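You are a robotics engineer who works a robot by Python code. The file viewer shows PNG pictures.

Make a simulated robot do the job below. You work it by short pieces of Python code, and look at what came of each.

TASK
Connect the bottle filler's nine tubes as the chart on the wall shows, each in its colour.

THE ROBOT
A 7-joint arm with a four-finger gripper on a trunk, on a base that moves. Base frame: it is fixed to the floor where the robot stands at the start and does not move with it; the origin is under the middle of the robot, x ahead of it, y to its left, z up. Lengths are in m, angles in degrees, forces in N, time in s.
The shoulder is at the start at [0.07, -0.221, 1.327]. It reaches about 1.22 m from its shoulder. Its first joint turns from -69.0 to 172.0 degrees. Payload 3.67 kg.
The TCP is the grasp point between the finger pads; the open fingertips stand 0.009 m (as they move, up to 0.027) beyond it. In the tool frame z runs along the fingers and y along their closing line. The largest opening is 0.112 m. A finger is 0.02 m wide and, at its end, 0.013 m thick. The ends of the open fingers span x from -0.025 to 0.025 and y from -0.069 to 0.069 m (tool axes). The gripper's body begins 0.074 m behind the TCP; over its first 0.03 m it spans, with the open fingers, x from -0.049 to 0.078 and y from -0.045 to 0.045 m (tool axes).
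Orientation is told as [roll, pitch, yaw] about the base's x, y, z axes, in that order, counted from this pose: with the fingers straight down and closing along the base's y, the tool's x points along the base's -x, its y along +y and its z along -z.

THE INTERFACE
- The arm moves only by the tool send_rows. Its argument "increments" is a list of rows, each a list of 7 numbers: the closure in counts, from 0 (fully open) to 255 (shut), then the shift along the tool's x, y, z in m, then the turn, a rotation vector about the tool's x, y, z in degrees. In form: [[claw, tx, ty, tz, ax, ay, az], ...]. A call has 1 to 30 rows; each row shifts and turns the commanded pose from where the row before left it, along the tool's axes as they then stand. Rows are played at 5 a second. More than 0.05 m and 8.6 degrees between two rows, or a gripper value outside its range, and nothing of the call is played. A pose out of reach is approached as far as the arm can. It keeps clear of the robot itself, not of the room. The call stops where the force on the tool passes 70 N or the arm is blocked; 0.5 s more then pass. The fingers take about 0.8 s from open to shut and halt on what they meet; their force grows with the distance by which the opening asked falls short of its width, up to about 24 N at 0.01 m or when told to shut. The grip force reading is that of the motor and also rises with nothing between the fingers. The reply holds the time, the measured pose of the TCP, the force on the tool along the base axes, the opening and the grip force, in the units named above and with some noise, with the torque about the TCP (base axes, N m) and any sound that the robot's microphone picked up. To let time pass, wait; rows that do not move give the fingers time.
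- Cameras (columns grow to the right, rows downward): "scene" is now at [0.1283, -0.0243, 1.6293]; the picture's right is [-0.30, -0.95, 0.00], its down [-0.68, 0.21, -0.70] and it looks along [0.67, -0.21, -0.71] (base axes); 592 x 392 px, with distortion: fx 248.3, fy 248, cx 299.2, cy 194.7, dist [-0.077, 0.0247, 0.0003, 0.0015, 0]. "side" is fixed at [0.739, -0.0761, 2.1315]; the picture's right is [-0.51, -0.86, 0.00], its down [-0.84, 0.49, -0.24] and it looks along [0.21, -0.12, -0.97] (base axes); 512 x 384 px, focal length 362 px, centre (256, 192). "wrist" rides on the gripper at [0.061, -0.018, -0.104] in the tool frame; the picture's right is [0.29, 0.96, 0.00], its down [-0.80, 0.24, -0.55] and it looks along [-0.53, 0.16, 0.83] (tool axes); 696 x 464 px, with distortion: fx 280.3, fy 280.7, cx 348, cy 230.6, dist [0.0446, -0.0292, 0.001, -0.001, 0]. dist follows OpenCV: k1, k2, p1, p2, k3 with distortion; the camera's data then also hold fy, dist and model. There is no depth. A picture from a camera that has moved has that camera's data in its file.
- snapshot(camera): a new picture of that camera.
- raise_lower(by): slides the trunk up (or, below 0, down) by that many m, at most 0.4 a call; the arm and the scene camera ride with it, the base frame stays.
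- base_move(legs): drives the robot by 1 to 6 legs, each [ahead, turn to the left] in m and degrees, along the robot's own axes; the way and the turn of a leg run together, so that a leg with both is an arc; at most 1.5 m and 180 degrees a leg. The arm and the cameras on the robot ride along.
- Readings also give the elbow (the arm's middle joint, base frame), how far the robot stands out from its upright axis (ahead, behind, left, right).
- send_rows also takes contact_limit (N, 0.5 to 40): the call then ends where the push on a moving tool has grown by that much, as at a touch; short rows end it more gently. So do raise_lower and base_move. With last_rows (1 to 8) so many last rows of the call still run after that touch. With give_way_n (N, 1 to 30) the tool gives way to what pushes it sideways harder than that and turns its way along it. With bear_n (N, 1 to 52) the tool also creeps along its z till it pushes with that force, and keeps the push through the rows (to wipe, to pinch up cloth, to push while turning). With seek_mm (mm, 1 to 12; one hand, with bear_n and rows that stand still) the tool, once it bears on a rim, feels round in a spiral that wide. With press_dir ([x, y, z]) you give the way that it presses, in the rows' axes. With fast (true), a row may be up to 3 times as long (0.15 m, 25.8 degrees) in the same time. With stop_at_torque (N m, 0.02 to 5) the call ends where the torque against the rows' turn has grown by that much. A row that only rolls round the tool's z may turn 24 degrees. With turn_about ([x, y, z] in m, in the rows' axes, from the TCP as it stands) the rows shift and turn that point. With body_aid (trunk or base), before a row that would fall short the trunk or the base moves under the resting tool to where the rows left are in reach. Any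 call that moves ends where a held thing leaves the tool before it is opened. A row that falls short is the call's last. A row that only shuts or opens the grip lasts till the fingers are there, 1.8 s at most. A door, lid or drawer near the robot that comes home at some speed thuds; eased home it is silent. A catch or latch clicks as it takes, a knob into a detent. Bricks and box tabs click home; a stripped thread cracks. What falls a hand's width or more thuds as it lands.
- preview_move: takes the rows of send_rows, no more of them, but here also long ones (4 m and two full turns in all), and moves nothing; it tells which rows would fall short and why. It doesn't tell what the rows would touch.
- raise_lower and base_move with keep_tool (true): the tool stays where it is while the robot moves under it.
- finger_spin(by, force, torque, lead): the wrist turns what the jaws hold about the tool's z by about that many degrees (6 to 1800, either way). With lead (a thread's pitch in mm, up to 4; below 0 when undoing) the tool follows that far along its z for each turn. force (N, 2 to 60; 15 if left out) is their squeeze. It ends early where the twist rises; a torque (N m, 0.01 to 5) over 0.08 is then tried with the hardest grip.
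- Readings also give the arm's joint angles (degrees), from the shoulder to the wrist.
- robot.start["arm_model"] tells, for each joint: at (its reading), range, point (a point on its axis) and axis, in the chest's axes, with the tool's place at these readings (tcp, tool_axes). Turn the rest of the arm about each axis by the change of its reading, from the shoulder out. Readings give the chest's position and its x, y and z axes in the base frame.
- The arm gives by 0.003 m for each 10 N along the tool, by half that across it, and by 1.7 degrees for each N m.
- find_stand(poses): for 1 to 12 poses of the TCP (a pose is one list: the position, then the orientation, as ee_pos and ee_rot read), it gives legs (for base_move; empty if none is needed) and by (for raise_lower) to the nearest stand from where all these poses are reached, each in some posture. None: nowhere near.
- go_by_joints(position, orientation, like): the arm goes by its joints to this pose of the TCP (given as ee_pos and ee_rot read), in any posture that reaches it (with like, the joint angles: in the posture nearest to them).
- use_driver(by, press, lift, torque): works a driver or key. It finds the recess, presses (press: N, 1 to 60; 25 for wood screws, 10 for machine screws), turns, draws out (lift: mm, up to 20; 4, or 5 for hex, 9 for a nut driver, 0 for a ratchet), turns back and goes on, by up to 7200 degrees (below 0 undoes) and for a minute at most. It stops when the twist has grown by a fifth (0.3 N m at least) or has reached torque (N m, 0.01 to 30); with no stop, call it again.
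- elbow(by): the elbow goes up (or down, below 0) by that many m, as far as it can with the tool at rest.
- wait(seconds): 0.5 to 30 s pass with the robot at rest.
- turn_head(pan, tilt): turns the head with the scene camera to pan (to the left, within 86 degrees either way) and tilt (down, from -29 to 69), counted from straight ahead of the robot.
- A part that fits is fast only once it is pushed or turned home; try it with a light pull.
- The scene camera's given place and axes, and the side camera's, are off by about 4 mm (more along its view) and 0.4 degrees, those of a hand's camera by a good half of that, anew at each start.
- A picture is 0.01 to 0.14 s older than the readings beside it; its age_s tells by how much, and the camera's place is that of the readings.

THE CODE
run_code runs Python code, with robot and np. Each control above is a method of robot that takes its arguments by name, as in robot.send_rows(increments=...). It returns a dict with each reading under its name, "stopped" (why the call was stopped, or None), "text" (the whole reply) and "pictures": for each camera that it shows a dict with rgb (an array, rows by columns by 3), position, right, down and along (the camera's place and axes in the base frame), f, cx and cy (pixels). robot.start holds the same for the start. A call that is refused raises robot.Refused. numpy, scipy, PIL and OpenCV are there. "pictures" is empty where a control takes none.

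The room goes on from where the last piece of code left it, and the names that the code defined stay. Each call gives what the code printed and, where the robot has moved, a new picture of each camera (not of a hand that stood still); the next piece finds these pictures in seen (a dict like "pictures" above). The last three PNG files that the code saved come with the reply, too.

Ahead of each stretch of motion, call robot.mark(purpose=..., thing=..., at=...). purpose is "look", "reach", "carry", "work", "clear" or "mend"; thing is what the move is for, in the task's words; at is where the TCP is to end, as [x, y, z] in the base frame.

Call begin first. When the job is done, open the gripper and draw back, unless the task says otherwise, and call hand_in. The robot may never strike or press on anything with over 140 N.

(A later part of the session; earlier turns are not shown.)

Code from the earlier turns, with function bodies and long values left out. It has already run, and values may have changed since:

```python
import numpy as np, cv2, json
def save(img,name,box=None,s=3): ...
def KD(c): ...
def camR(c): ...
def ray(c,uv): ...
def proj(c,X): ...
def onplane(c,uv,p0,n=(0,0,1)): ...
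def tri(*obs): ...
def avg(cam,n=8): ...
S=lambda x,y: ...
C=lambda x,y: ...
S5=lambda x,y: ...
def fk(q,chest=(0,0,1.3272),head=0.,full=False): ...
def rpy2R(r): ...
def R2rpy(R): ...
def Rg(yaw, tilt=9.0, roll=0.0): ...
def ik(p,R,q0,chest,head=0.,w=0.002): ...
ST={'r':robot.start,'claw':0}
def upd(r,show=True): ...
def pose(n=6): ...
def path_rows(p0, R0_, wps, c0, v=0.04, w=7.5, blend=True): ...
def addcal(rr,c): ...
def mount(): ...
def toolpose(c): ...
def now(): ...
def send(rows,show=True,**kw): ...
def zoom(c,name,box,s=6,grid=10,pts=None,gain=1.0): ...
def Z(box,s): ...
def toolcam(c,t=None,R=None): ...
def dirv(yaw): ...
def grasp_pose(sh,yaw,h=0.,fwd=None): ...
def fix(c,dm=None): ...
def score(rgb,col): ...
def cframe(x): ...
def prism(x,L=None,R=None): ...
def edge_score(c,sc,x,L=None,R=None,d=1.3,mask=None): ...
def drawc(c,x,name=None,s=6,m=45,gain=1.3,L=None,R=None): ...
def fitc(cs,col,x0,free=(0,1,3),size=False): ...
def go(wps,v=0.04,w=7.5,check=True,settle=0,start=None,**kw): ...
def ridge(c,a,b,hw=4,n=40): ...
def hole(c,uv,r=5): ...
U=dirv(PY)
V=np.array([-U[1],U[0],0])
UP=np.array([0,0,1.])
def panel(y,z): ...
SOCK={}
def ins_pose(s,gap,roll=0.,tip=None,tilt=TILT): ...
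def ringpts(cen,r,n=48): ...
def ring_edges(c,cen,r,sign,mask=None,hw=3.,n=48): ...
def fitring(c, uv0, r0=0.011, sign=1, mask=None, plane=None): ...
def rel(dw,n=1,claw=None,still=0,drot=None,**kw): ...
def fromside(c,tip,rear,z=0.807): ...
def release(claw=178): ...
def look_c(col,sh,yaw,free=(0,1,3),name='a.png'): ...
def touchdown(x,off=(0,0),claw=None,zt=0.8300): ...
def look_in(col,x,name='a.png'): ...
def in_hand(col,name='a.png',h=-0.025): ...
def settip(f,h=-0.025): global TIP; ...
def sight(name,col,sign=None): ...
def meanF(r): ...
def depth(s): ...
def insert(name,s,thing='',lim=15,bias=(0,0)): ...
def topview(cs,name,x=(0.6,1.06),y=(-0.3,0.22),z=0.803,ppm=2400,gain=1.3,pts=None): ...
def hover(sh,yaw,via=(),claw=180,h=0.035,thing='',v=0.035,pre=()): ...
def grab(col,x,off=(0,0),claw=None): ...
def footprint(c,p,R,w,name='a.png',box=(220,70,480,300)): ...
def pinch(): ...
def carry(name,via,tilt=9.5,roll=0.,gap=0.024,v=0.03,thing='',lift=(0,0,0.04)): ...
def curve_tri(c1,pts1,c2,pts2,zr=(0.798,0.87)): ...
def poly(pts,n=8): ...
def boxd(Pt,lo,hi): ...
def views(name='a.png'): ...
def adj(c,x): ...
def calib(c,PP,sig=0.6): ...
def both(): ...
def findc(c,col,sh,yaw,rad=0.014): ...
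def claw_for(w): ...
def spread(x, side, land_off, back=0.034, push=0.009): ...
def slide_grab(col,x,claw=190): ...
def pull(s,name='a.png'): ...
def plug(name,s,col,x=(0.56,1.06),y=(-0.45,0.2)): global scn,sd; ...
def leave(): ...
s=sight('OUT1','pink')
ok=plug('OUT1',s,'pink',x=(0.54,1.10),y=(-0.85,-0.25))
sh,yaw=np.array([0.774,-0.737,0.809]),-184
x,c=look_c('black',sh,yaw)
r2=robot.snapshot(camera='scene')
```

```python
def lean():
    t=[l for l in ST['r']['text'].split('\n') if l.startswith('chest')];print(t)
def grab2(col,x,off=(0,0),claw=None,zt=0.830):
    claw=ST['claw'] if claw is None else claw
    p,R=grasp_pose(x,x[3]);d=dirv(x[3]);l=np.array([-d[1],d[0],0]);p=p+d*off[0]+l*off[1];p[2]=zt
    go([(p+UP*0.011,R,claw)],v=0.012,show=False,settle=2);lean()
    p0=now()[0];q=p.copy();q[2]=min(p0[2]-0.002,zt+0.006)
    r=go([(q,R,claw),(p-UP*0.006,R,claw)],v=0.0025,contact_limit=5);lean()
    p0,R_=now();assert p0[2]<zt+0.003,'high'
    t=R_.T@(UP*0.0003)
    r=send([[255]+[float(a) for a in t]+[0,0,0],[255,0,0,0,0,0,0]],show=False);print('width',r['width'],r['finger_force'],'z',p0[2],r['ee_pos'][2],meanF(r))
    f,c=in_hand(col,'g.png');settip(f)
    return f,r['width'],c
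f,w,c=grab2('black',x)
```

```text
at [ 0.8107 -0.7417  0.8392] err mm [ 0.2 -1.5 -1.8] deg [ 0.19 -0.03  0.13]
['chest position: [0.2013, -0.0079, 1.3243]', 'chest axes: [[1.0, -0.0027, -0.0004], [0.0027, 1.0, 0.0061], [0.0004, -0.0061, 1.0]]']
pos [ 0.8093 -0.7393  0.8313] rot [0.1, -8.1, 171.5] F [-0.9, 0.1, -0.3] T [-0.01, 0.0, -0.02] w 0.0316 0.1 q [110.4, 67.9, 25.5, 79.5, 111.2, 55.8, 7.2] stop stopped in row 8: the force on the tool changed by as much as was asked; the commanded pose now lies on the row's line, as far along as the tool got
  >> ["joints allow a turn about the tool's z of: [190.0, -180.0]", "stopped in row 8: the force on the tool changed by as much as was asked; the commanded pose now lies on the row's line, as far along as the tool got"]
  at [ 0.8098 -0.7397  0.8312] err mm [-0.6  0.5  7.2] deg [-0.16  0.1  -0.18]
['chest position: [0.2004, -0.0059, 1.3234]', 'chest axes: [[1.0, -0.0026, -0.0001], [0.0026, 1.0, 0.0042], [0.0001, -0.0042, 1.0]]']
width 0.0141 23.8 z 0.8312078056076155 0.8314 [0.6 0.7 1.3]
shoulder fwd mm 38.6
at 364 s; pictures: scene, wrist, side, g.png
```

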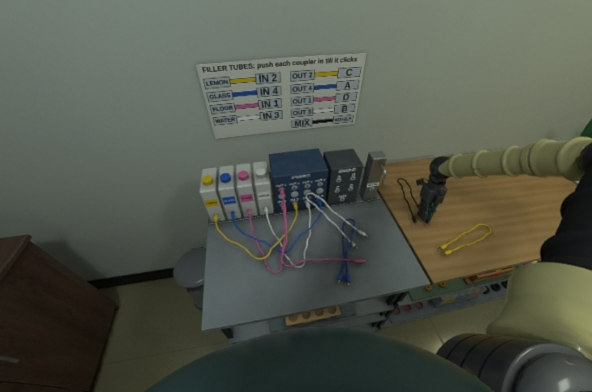

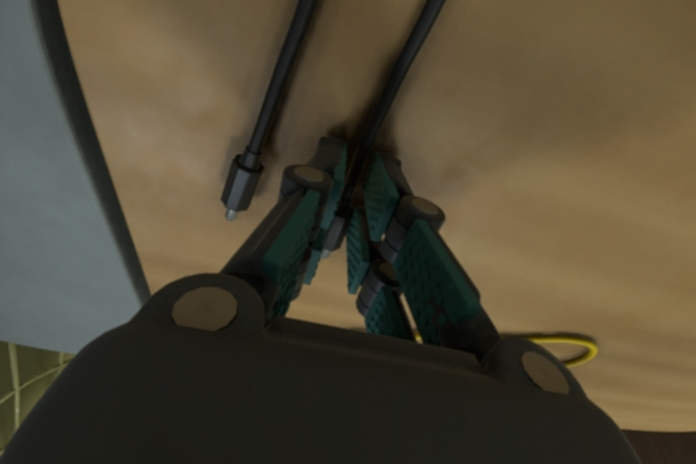

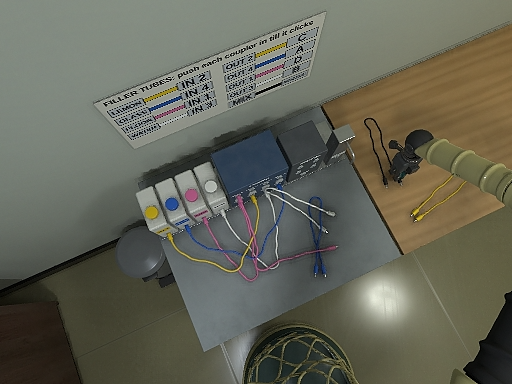

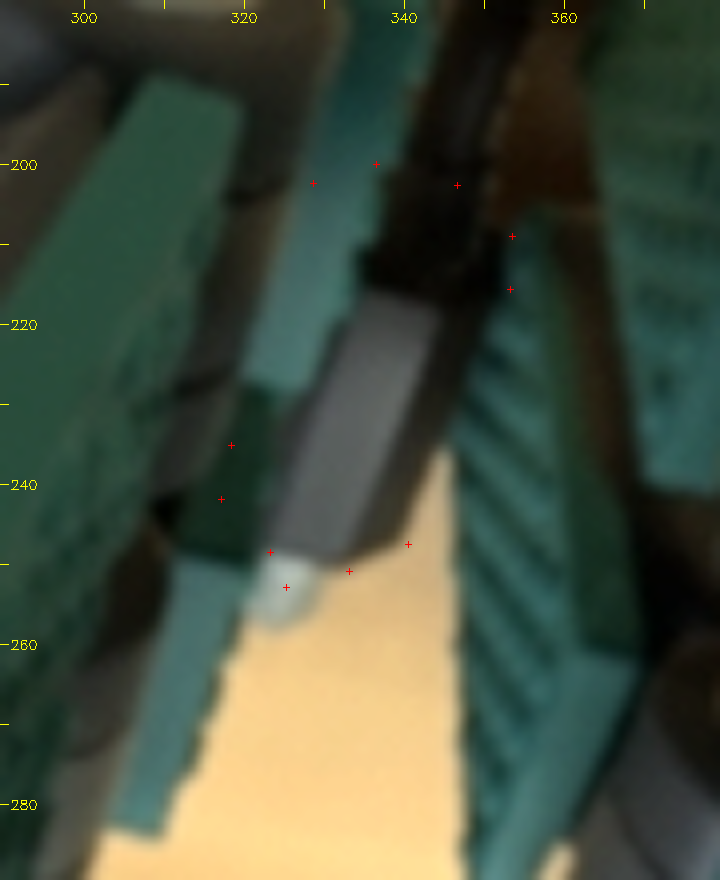

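```python
sd,scn=both()
zoom(sd,'a.png',(205,110,365,215),8,gain=1.3)
zoom(scn,'b.png',(262,140,398,220),10,gain=1.5)
for k in ['IN4','MIX','A','B','NOZZLE']: print(k,proj(sd,SOCK[k]),proj(scn,SOCK[k]))
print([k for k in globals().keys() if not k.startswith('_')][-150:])
```

```text
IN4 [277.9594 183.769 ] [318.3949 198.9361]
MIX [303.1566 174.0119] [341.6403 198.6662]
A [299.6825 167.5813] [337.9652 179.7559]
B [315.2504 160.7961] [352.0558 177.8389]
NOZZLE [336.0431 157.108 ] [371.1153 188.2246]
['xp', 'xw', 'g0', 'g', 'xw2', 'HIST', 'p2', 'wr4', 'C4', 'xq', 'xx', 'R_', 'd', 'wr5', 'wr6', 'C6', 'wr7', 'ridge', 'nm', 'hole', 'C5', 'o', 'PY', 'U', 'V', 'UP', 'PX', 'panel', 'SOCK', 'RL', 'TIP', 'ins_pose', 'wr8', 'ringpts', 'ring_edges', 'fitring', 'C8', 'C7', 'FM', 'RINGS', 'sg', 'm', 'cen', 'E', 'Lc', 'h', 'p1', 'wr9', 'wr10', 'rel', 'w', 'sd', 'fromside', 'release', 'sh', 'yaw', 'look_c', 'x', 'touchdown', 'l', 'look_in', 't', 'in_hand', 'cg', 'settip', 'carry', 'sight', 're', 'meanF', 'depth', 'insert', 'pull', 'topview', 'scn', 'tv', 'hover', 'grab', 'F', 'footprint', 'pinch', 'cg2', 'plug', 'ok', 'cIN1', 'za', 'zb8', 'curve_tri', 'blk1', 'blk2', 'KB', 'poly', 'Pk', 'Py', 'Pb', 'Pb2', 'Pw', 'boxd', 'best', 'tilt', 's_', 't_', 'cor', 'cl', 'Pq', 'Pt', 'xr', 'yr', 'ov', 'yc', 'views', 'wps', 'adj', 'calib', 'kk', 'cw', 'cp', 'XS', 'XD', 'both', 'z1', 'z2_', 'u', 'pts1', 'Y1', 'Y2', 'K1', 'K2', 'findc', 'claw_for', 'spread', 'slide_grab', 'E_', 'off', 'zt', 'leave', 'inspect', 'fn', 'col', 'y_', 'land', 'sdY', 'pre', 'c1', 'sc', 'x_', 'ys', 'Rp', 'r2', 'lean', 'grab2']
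at 364 s; pictures: a.png, b.png
```

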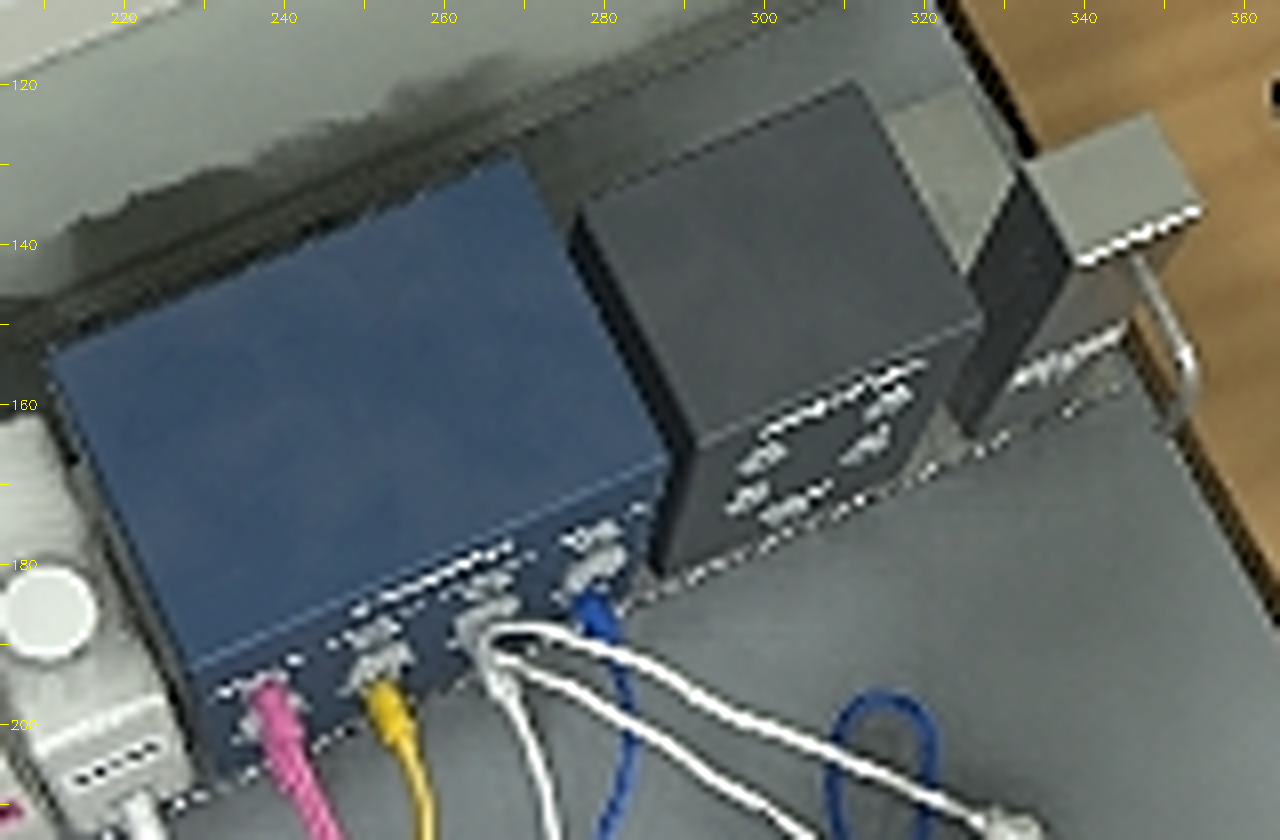

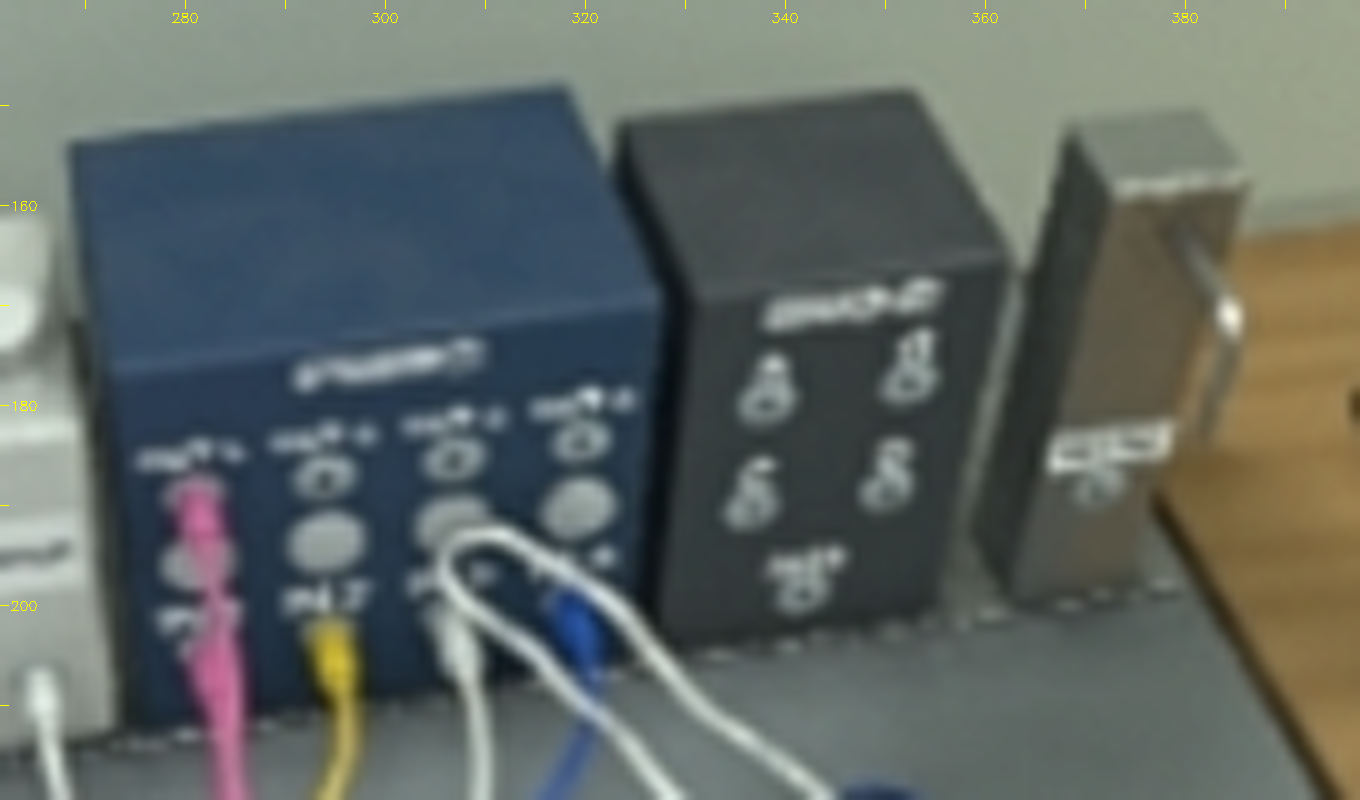

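```python
for n,a,b in [('pumpR',(288,166.3),(327.3,168.5)),('pumpL',(228.5,193),(272.5,176.5)),('mixL',(291.5,164.5),(330.5,168.5)),('mixR',(327,149.5),(362.3,164.7)),('standL',(338.5,142.5),(373,158.5)),('standR',(354.5,135.5),(386,157.5))]:
    X=tri((sd,a),(scn,b));print(n,X,((X[0]-SOCK['MIX'])@np.c_[U,V,UP]).round(4))
print(robot.start['arm_model'])
```

```text
pumpR (array([ 0.9958, -0.3516,  1.0135]), [0.0001, 0.0001]) [0.0044 0.0777 0.1791]
pumpL (array([ 1.0179, -0.1424,  1.0111]), [0.0005, 0.0005]) [0.0024 0.288  0.1767]
mixL (array([ 0.996 , -0.3653,  1.0098]), [0.0001, 0.0001]) [0.0063 0.064  0.1754]
mixR (array([ 0.9801, -0.4933,  1.0094]), [0.0001, 0.0001]) [ 0.0051 -0.0649  0.175 ]
standL (array([ 0.9751, -0.5304,  1.0348]), [0.0013, 0.0013]) [ 0.0044 -0.1024  0.2004]
standR (array([ 0.9702, -0.5889,  1.0301]), [0.0005, 0.0005]) [ 0.0063 -0.161   0.1957]
{'at': [121.92, -5.0, 77.96, 111.29, 116.51, 66.51, -72.71], 'range': [[-66.0, 170.0], [-23.0, 147.0], [-147.0, 147.0], [2.0, 144.0], [-164.0, 164.0], [-115.0, 115.0], [-172.0, 172.0]], 'point': [[0.0698, -0.1361, 0.0001], [0.0698, -0.2214, 0.0001], [0.2017, -0.2078, 0.0823], [0.5108, -0.1405, 0.266], [0.4984, 0.01, 0.2198], [0.4097, 0.296, 0.0898], [0.4098, 0.296, 0.0348]], 'axis': [[0.0, -1.0, 0.0001], [0.5289, 0.0, -0.8487], [0.8454, 0.0871, 0.5269], [-0.5327, 0.2078, 0.8204], [-0.2716, 0.8761, -0.3983], [-0.955, -0.2965, -0.001], [0.0009, 0.0005, -1.0]], 'slides': [False, False, False, False, False, False, False], 'tcp': [0.4099, 0.2961, -0.1317], 'tool_axes': [[-1.0, 0.0008, -0.0009], [0.0008, 1.0, 0.0005], [0.0009, 0.0005, -1.0]]}
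at 364 s; pictures: none, as the robot has not moved
```

```python
robot.mark(purpose='carry',thing='black tube coupler to MIX',at=[float(a) for a in ins_pose(SOCK['MIX'],-0.013,tilt=10.3)[0]])
p0,R_=now()
r=go([(p0+UP*0.05,R_,255),(np.array([0.85,-0.71,1.05]),Rg(-140,8),255),(np.array([0.90,-0.69,1.20]),Rg(-80,8),255),(np.array([0.94,-0.68,1.33]),Rg(-30,8),255)],v=0.028,settle=2);lean()
sd,scn=both()
```

```text
pos [ 0.9414 -0.6784  1.3291] rot [-0.1, -8.1, -30.2] F [-0.7, 0.9, -0.4] T [0.05, -0.02, -0.01] w 0.0141 23.8 q [144.2, 64.6, 39.2, 80.7, 105.0, 87.4, -143.1] stop None
  >> ['mean force: [-0.11, -0.14, -0.5]', "joints allow a turn about the tool's z of: [340.0, -30.0]"]
  at [ 0.9409 -0.6784  1.3281] err mm [ 0.9  1.6 -1.9] deg [-0.03 -0.12 -0.31]
['chest position: [0.2002, -0.0006, 1.3237]', 'chest axes: [[1.0, -0.0027, -0.0003], [0.0027, 1.0, 0.0011], [0.0003, -0.0011, 1.0]]']
at 371 s; pictures: scene, wrist, side
```

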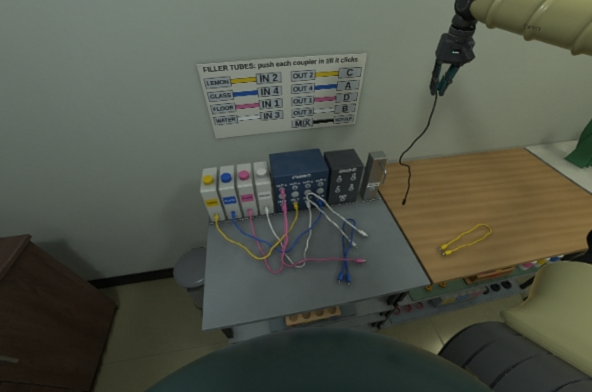

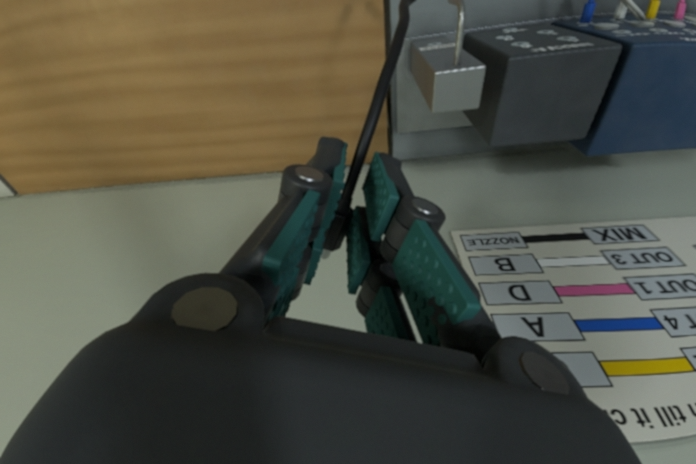

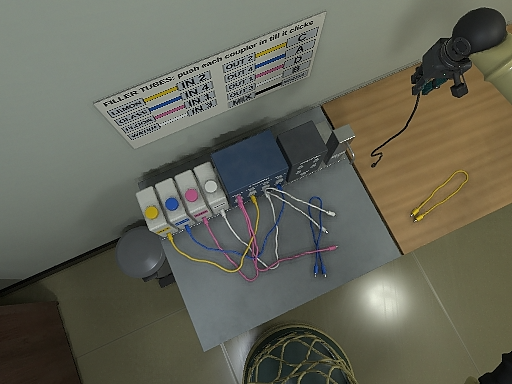

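```python
print(tri((sd,(373,165)),(scn,(404,203))))
r=carry('MIX',via=[([0.925,-0.69,1.275],-27),([0.86,-0.61,1.21],-22),([0.79,-0.50,1.10],-14),([0.82,-0.46,0.98],None),([0.875,-0.44,0.905],None)],thing='black',lift=(0,-0.008,-0.025),v=0.025,tilt=10.3)
s=sight('MIX','black')
sd,scn=both();topview([sd,scn],'b.png',x=(0.54,1.10),y=(-0.85,-0.25),ppm=1300)
```

```text
(array([ 0.8772, -0.6738,  0.8338]), [0.0007, 0.0007])
pos [ 0.904  -0.4205  0.858 ] rot [0.0, -10.1, -6.4] F [-0.8, 0.0, -0.6] T [0.0, -0.01, 0.03] w 0.0141 23.7 q [108.7, 54.6, 33.9, 104.3, 80.1, 42.2, -122.1] stop None
  >> ['mean force: [-0.19, -0.34, 0.13]', "joints allow a turn about the tool's z of: [300.0, -50.0]"]
  at [ 0.9028 -0.4194  0.8569] err mm [-3.6 -0.2 -0.4] deg [0.06 0.23 0.4 ]
shoulder fwd mm 38.6
MIX seen [ 0.9823 -0.4294  0.8335] r 11.39 26 vs stored [-1.3 -0.9] tip-socket [-27.7   1.1   0.3]
at 378 s; pictures: scene, wrist, side, a.png, b.png
```

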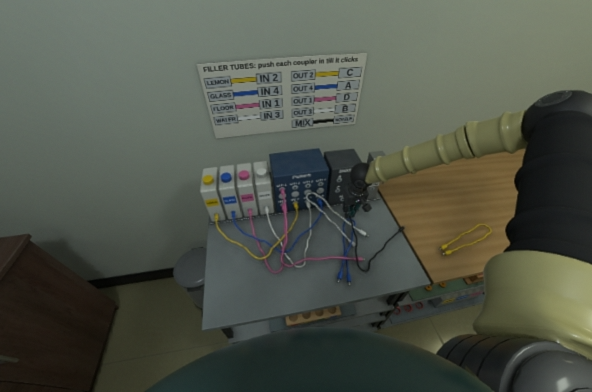

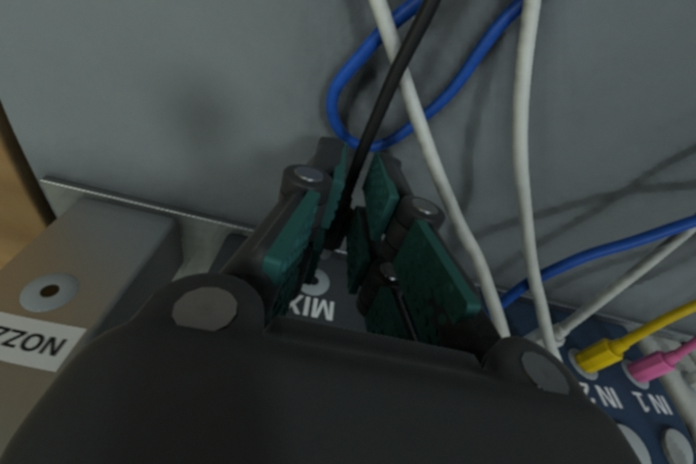

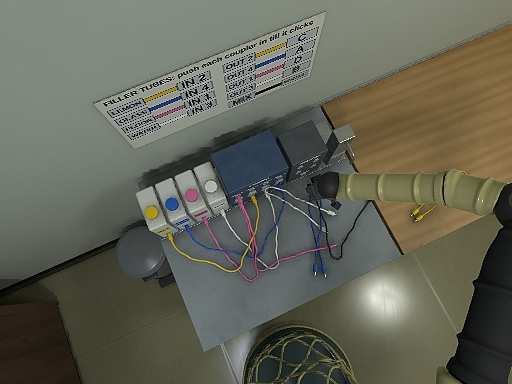

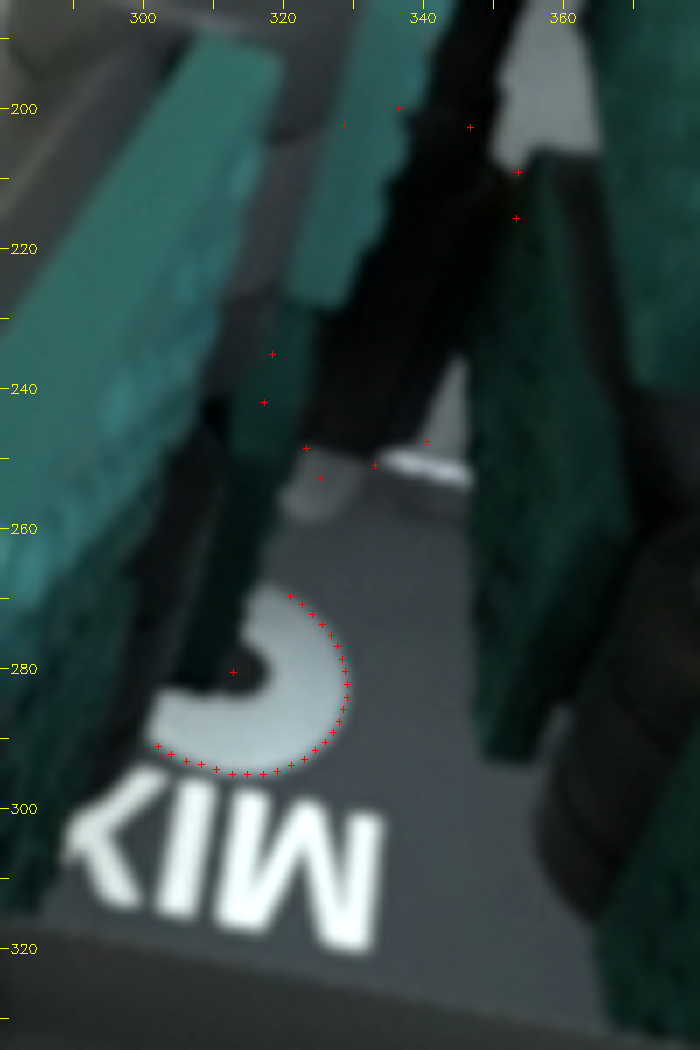

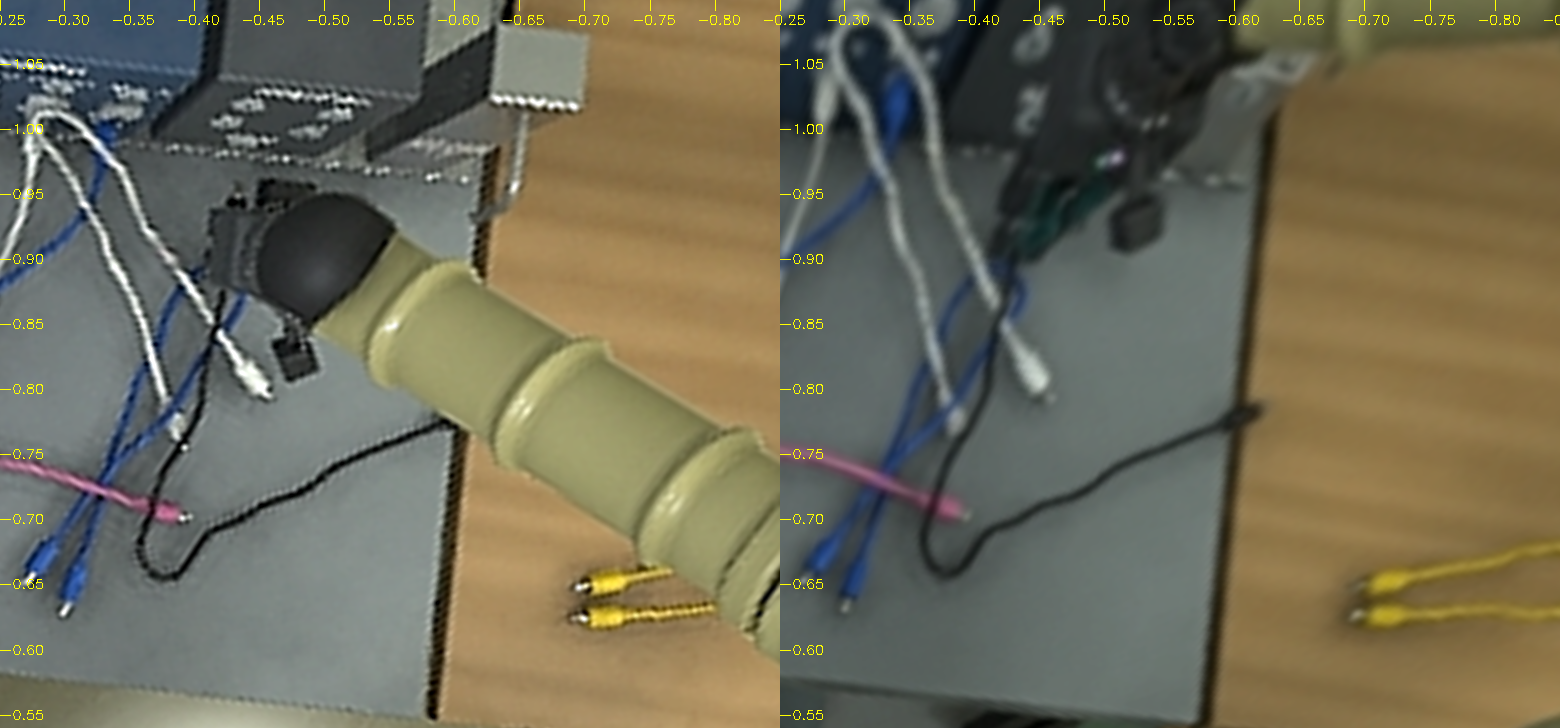

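```python
cM=fix(avg('wrist',4))
ok=plug('MIX',s,'black',x=(0.54,1.10),y=(-0.85,-0.25));print(ok)
```

```text
pos [ 0.9453 -0.4258  0.8582] rot [-0.3, -9.5, -6.4] F [-3.5, -0.9, -1.2] T [0.0, 0.09, -0.04] w 0.0141 23.6 q [106.8, 51.5, 35.6, 97.9, 86.5, 42.1, -127.8] stop stopped in row 12: the force on the tool changed by as much as was asked; the commanded pose now lies on the row's line, as far along as the tool got
  >> ["joints allow a turn about the tool's z of: [300.0, -40.0]", 'heard: snap', "stopped in row 12: the force on the tool changed by as much as was asked; the commanded pose now lies on the row's line, as far along as the tool got"]
depth [14.5  0.4  0.6]
pull [ 6.8219  0.3766 -4.26  ] depth [15.1 -0.  -0.5] []
True
at 383 s; pictures: scene, wrist, side, a.png, b.png
```

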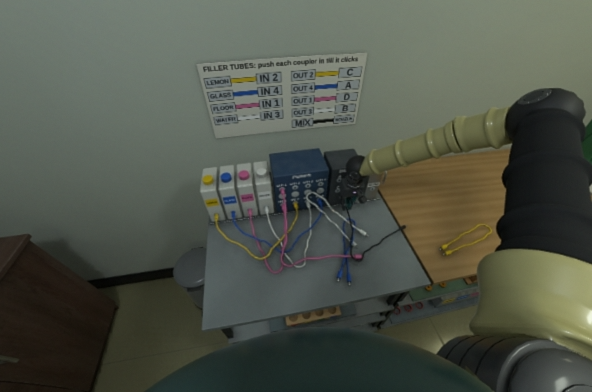

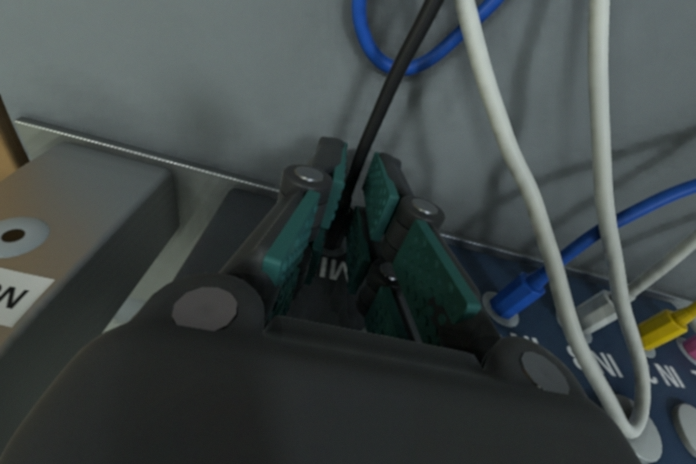

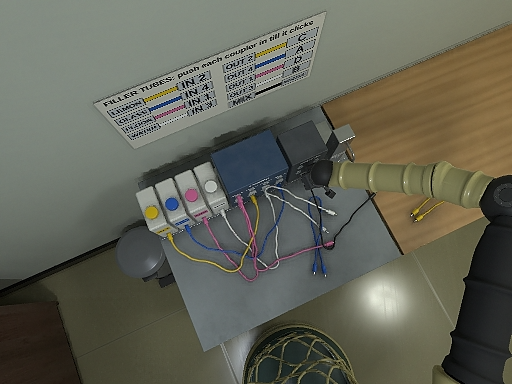

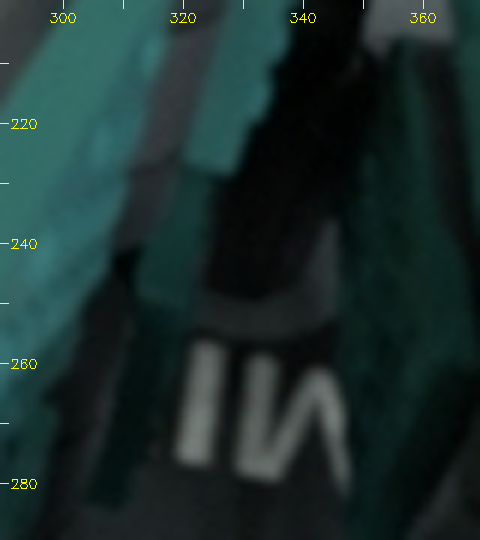

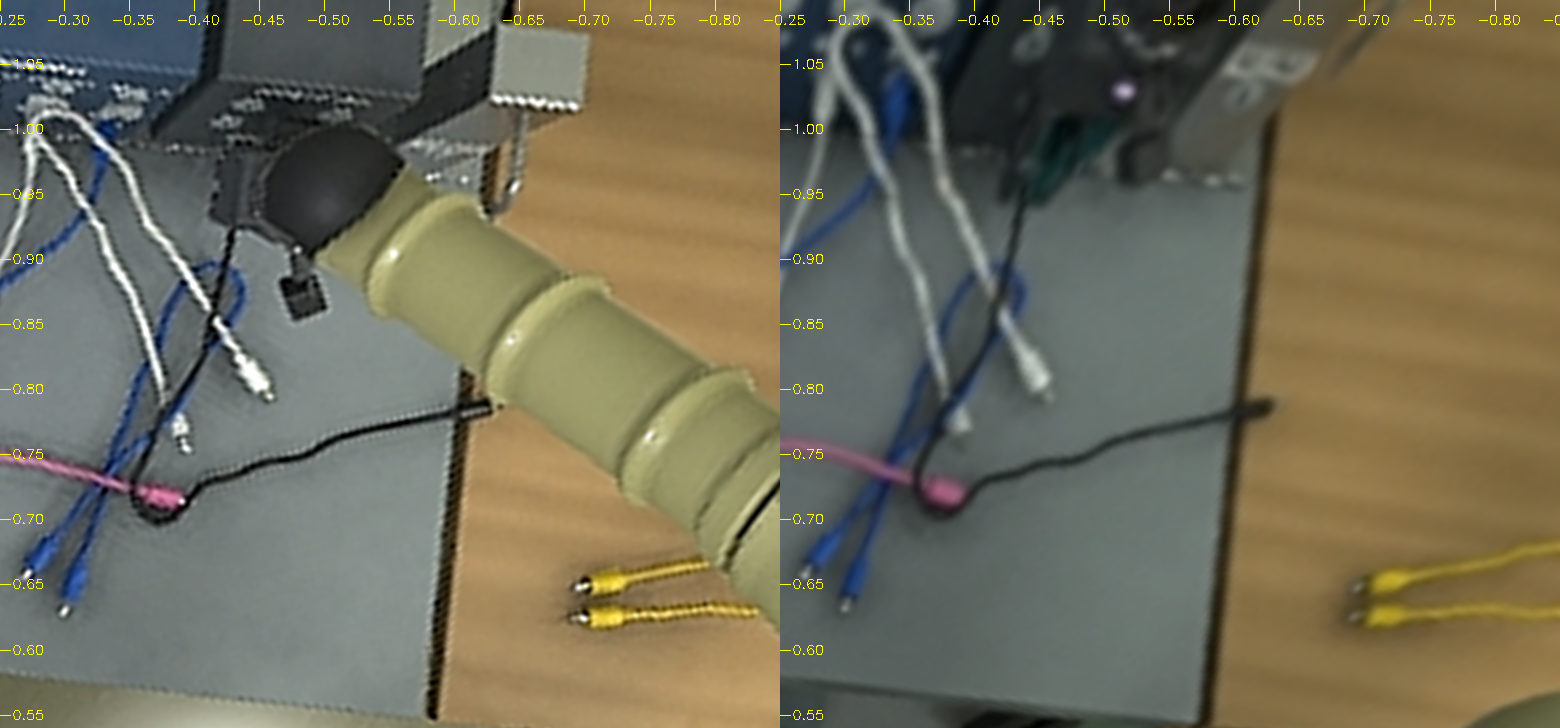

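```python
sh,yaw=np.array([0.787,-0.627,0.809]),-80
pre=leave()
r=hover(sh,yaw,pre=pre[:1]+[(np.array([0.875,-0.44,0.935]),Rg(-12,9),182)],via=[([0.80,-0.53,0.92],-55)],claw=182,thing='black',v=0.03)
x,c=look_c('black',sh,yaw)
for roll in (45,-45):
    p,R=ins_pose(SOCK['NOZZLE'],0.0,roll,tilt=10)
    print(roll,p,'hand axis',-R[:,2])
    rows=path_rows(*now(),[(np.array([0.80,-0.58,0.92]),Rg(-50,8),255),ins_pose(SOCK['NOZZLE'],0.09,roll,tilt=10)+(255,),(p,R,255)],255,0.04,7.5)
    print(len(rows),robot.preview_move(increments=rows)['text'])
```

```text
pos [ 0.7772 -0.5883  0.8657] rot [0.3, -8.0, -79.8] F [-0.2, 0.2, 0.2] T [0.03, 0.0, -0.01] w 0.0321 0.1 q [120.0, 75.0, 25.7, 108.0, 77.2, 57.0, -65.3] stop None
  >> ['mean force: [0.35, 0.09, 0.43]', "joints allow a turn about the tool's z of: [240.0, -110.0]"]
  at [ 0.7778 -0.5895  0.8651] err mm [-2.4 -0.9 -0.1] deg [ 0.28 -0.32  0.12]
fit [  0.786   -0.6242   0.8062 -81.5005   0.       0.    ] 0.287 free [  0.7864  -0.6252   0.8047 -80.1555   0.       5.132 ] 0.299
45 [ 0.9137 -0.5661  0.8901] hand axis [-0.2525 -0.6718  0.6964]
16 would fall short: row 13 (row 13: joint 3, 7 at its end (1 is at the shoulder); short by 0.01 m and 8.0 degrees; another posture of the arm reaches the last pose; with body_aid the robot looks for a place from which the rows are in reach)
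-45 [ 0.9175 -0.5335  0.8899] hand axis [-0.0925  0.7117  0.6964]
16 every row is in reach
at 389 s; pictures: scene, wrist, side, a.png
```

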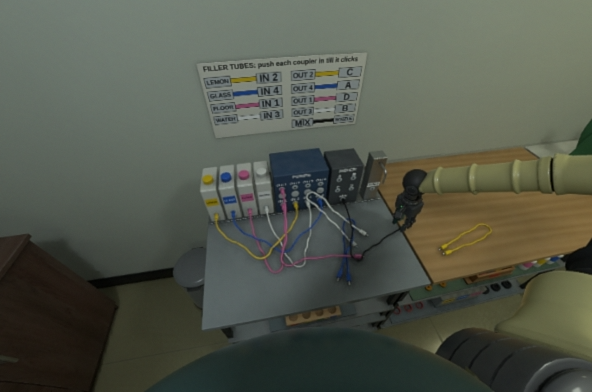

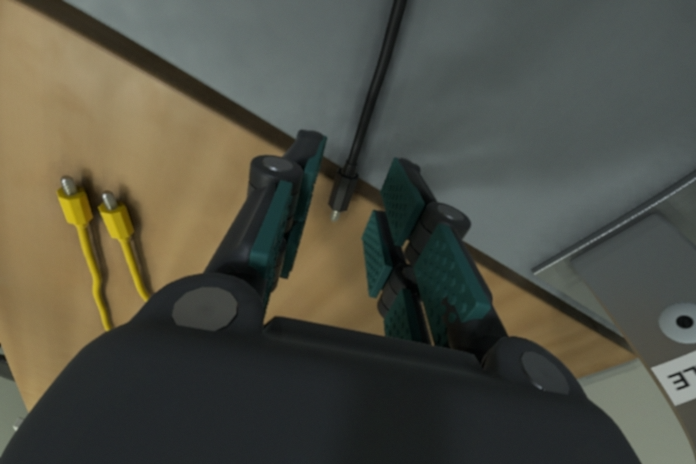

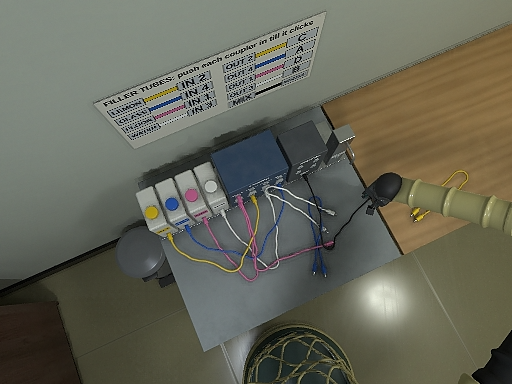

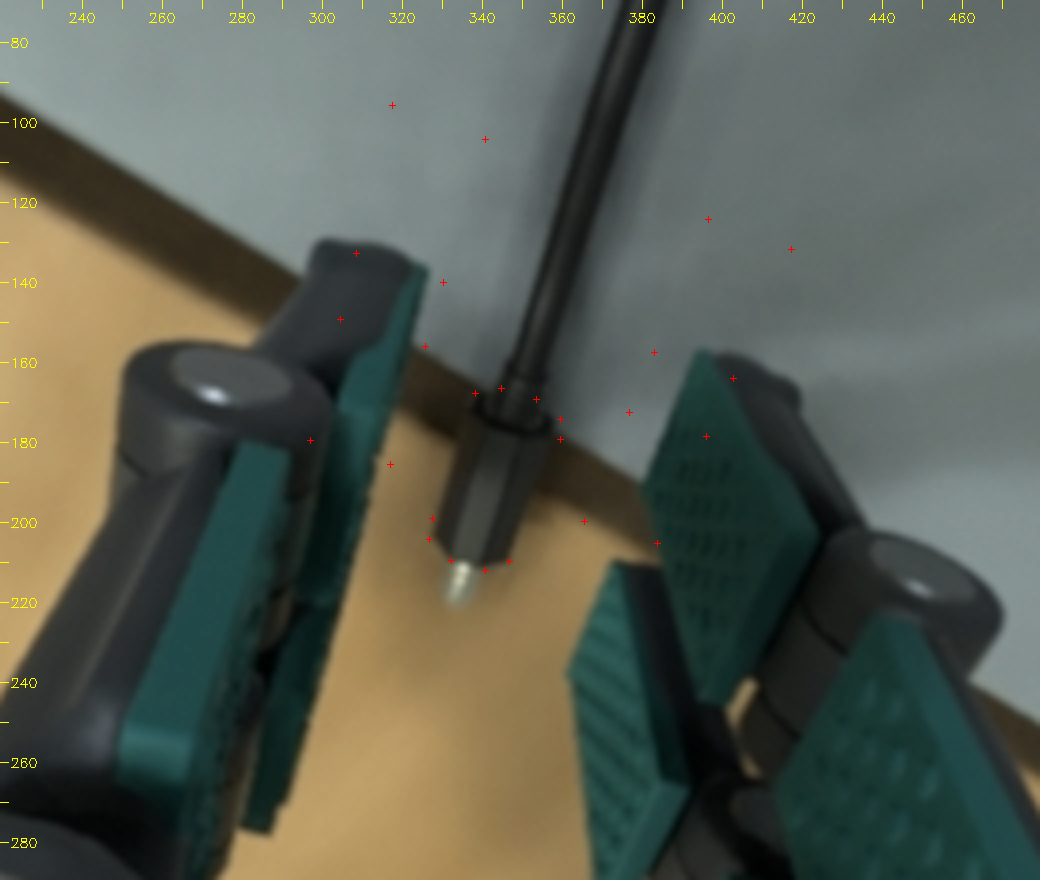

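```python
x[1]-=0.0005
f,w,c=grab('black',x,(0.0005,0))
```

```text
at [ 0.7796 -0.5868  0.8374] err mm [-0.7 -0.2  0.4] deg [-0.28 -0.15  0.21]
pos [ 0.7787 -0.5865  0.8315] rot [0.0, -8.3, -81.3] F [0.1, 0.1, -0.1] T [0.0, 0.0, -0.02] w 0.0321 0.0 q [114.9, 71.4, 25.6, 105.9, 76.8, 52.5, -61.4] stop stopped in row 7: the force on the tool changed by as much as was asked; the commanded pose now lies on the row's line, as far along as the tool got
  >> ["joints allow a turn about the tool's z of: [230.0, -110.0]", "stopped in row 7: the force on the tool changed by as much as was asked; the commanded pose now lies on the row's line, as far along as the tool got"]
  at [ 0.7777 -0.5873  0.8301] err mm [-2.7 -0.8  5.1] deg [-0.15 -0.08  0.2 ]
width 0.0144 23.9 z 0.8300747545713622 0.8315
shoulder fwd mm 40.2
at 392 s; pictures: scene, wrist, side, g.png
```

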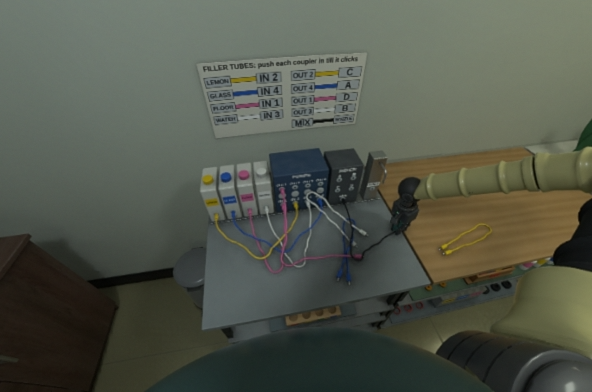

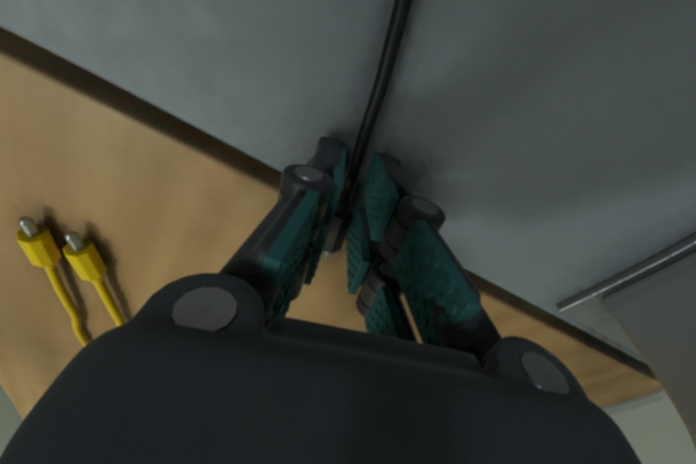

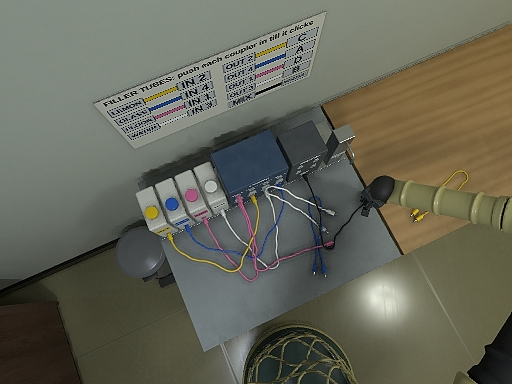

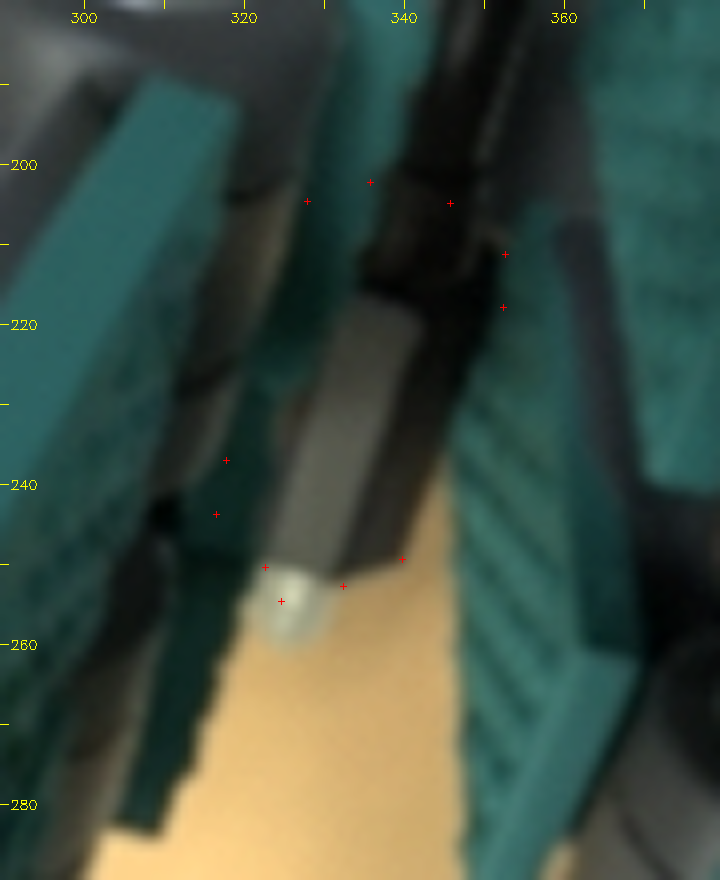

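```python
S=SOCK['NOZZLE'];ROLL=-45
robot.mark(purpose='carry',thing='black tube coupler to NOZZLE',at=[float(a) for a in ins_pose(S,-0.013,ROLL,tilt=9.5)[0]])
p0,R_=now();p,R=ins_pose(S,0.024,ROLL,tilt=9.5)
r=go([(p0+UP*0.04,R_,255),(np.array([0.80,-0.60,0.935]),Rg(-50,8,-10),255),(p-U*0.055+UP*0.012,R,255),(p-U*0.02,R,255),(p,R,255)],v=0.025,settle=2);lean()
c=fix(avg('wrist',4))
zoom(c,'a.png',(270,185,390,335),7,pts=proj(c,ringpts(S,0.01135,16)),gain=1.5)
sd,scn=both();views()
```

```text
pos [ 0.8944 -0.529   0.8909] rot [-45.4, -6.7, 0.0] F [-0.6, 0.0, -0.5] T [0.02, -0.03, -0.05] w 0.0144 24.0 q [111.3, 40.7, 21.9, 102.9, 64.4, 72.5, -108.0] stop None
  >> ['mean force: [0.22, 0.27, -0.11]', "joints allow a turn about the tool's z of: [300.0, -70.0]"]
  at [ 0.8942 -0.5294  0.8894] err mm [ 1.9  1.  -0.7] deg [-0.1  -0.14 -0.09]
['chest position: [0.201, -0.0017, 1.32]', 'chest axes: [[1.0, -0.0026, -0.0004], [0.0026, 1.0, 0.0004], [0.0004, -0.0004, 1.0]]']
at 397 s; pictures: scene, wrist, side, a.png
```

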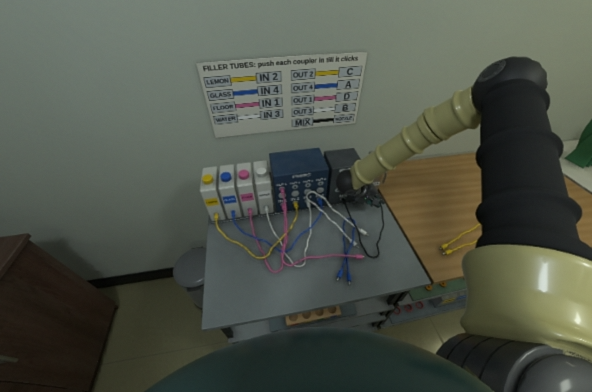

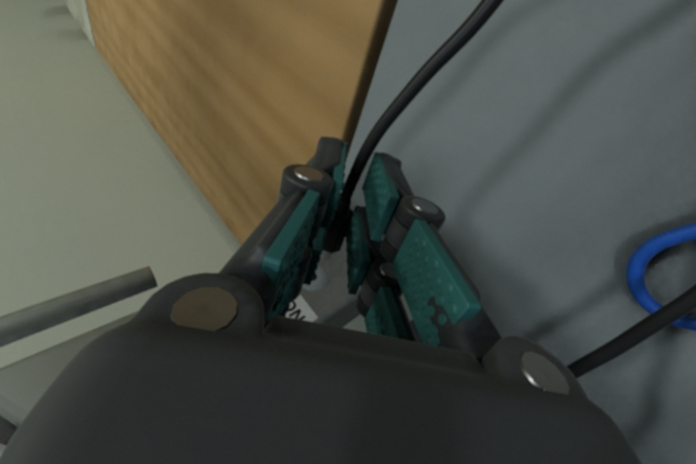

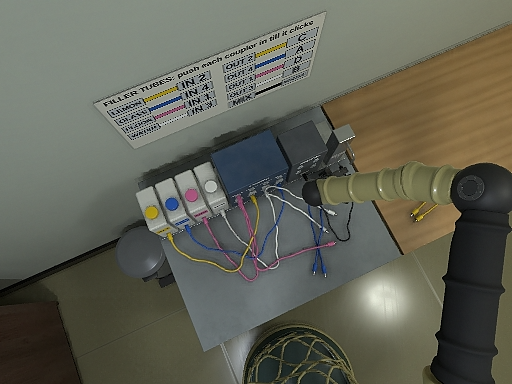

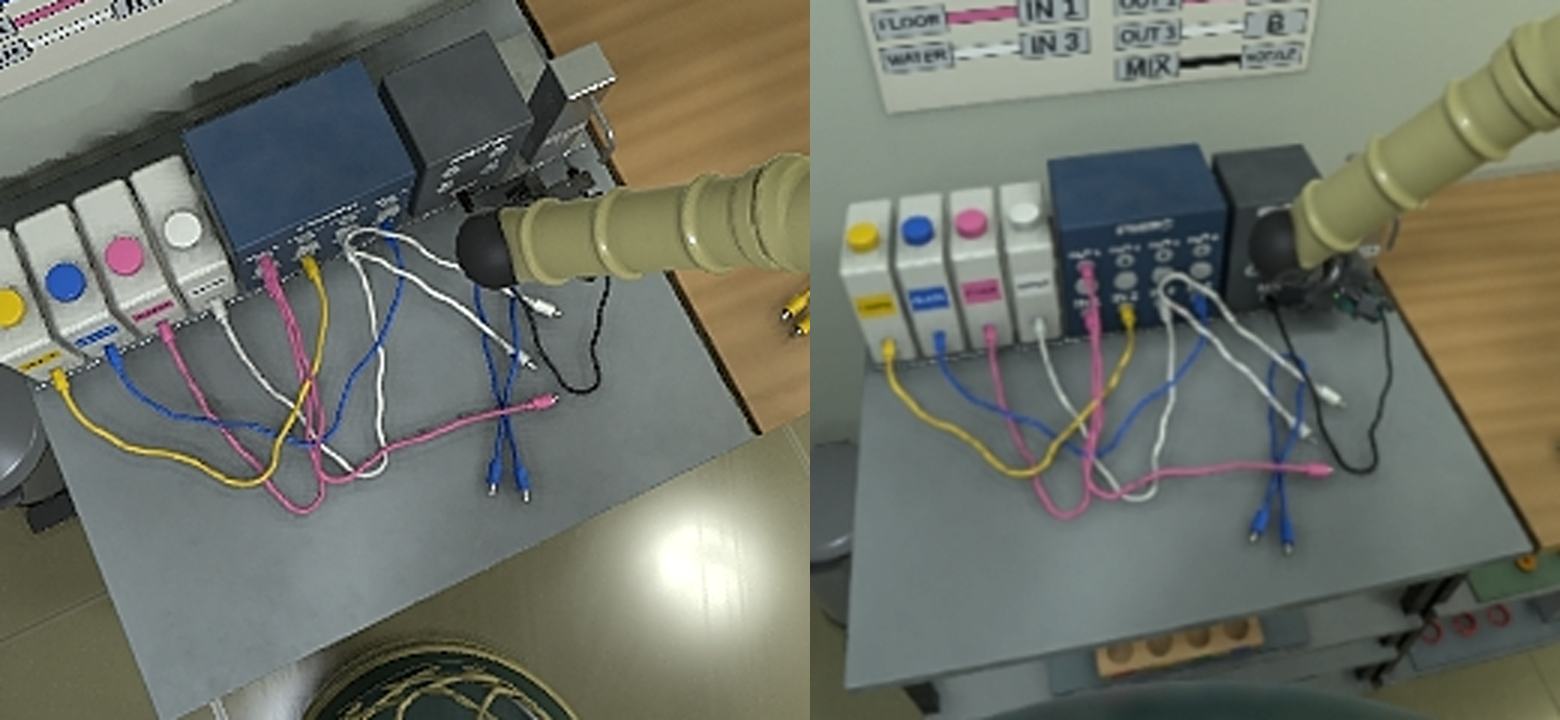

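```python
s=sight('NOZZLE','black',sign=1)
zoom(c,'b.png',(280,225,360,315),10,pts=proj(c,np.vstack([ringpts(S,0.01135,16),S])),gain=2.2)
p0,R_=now()
# spout end in the tool frame
for X in [(0.917,-0.556,0.959),(0.925,-0.556,1.014)]: print(R_.T@(np.array(X)-p0),R_.T@(np.array(X)-p0-U*0.038),proj(c,np.array(X)))
```

```text
shoulder fwd mm 40.2
NOZZLE seen [ 0.9674 -0.558   0.8754] r 10.64 19 vs stored [-2.   1.8] tip-socket [-22.2   3.   -2.4]
[-0.0309 -0.066  -0.0276] [ 0.0066 -0.0661 -0.0339] [149.1604 283.2557]
[-0.0454 -0.1042 -0.0652] [-0.0079 -0.1043 -0.0715] [-44.3941 377.3389]
at 397 s; pictures: a.png, b.png
```

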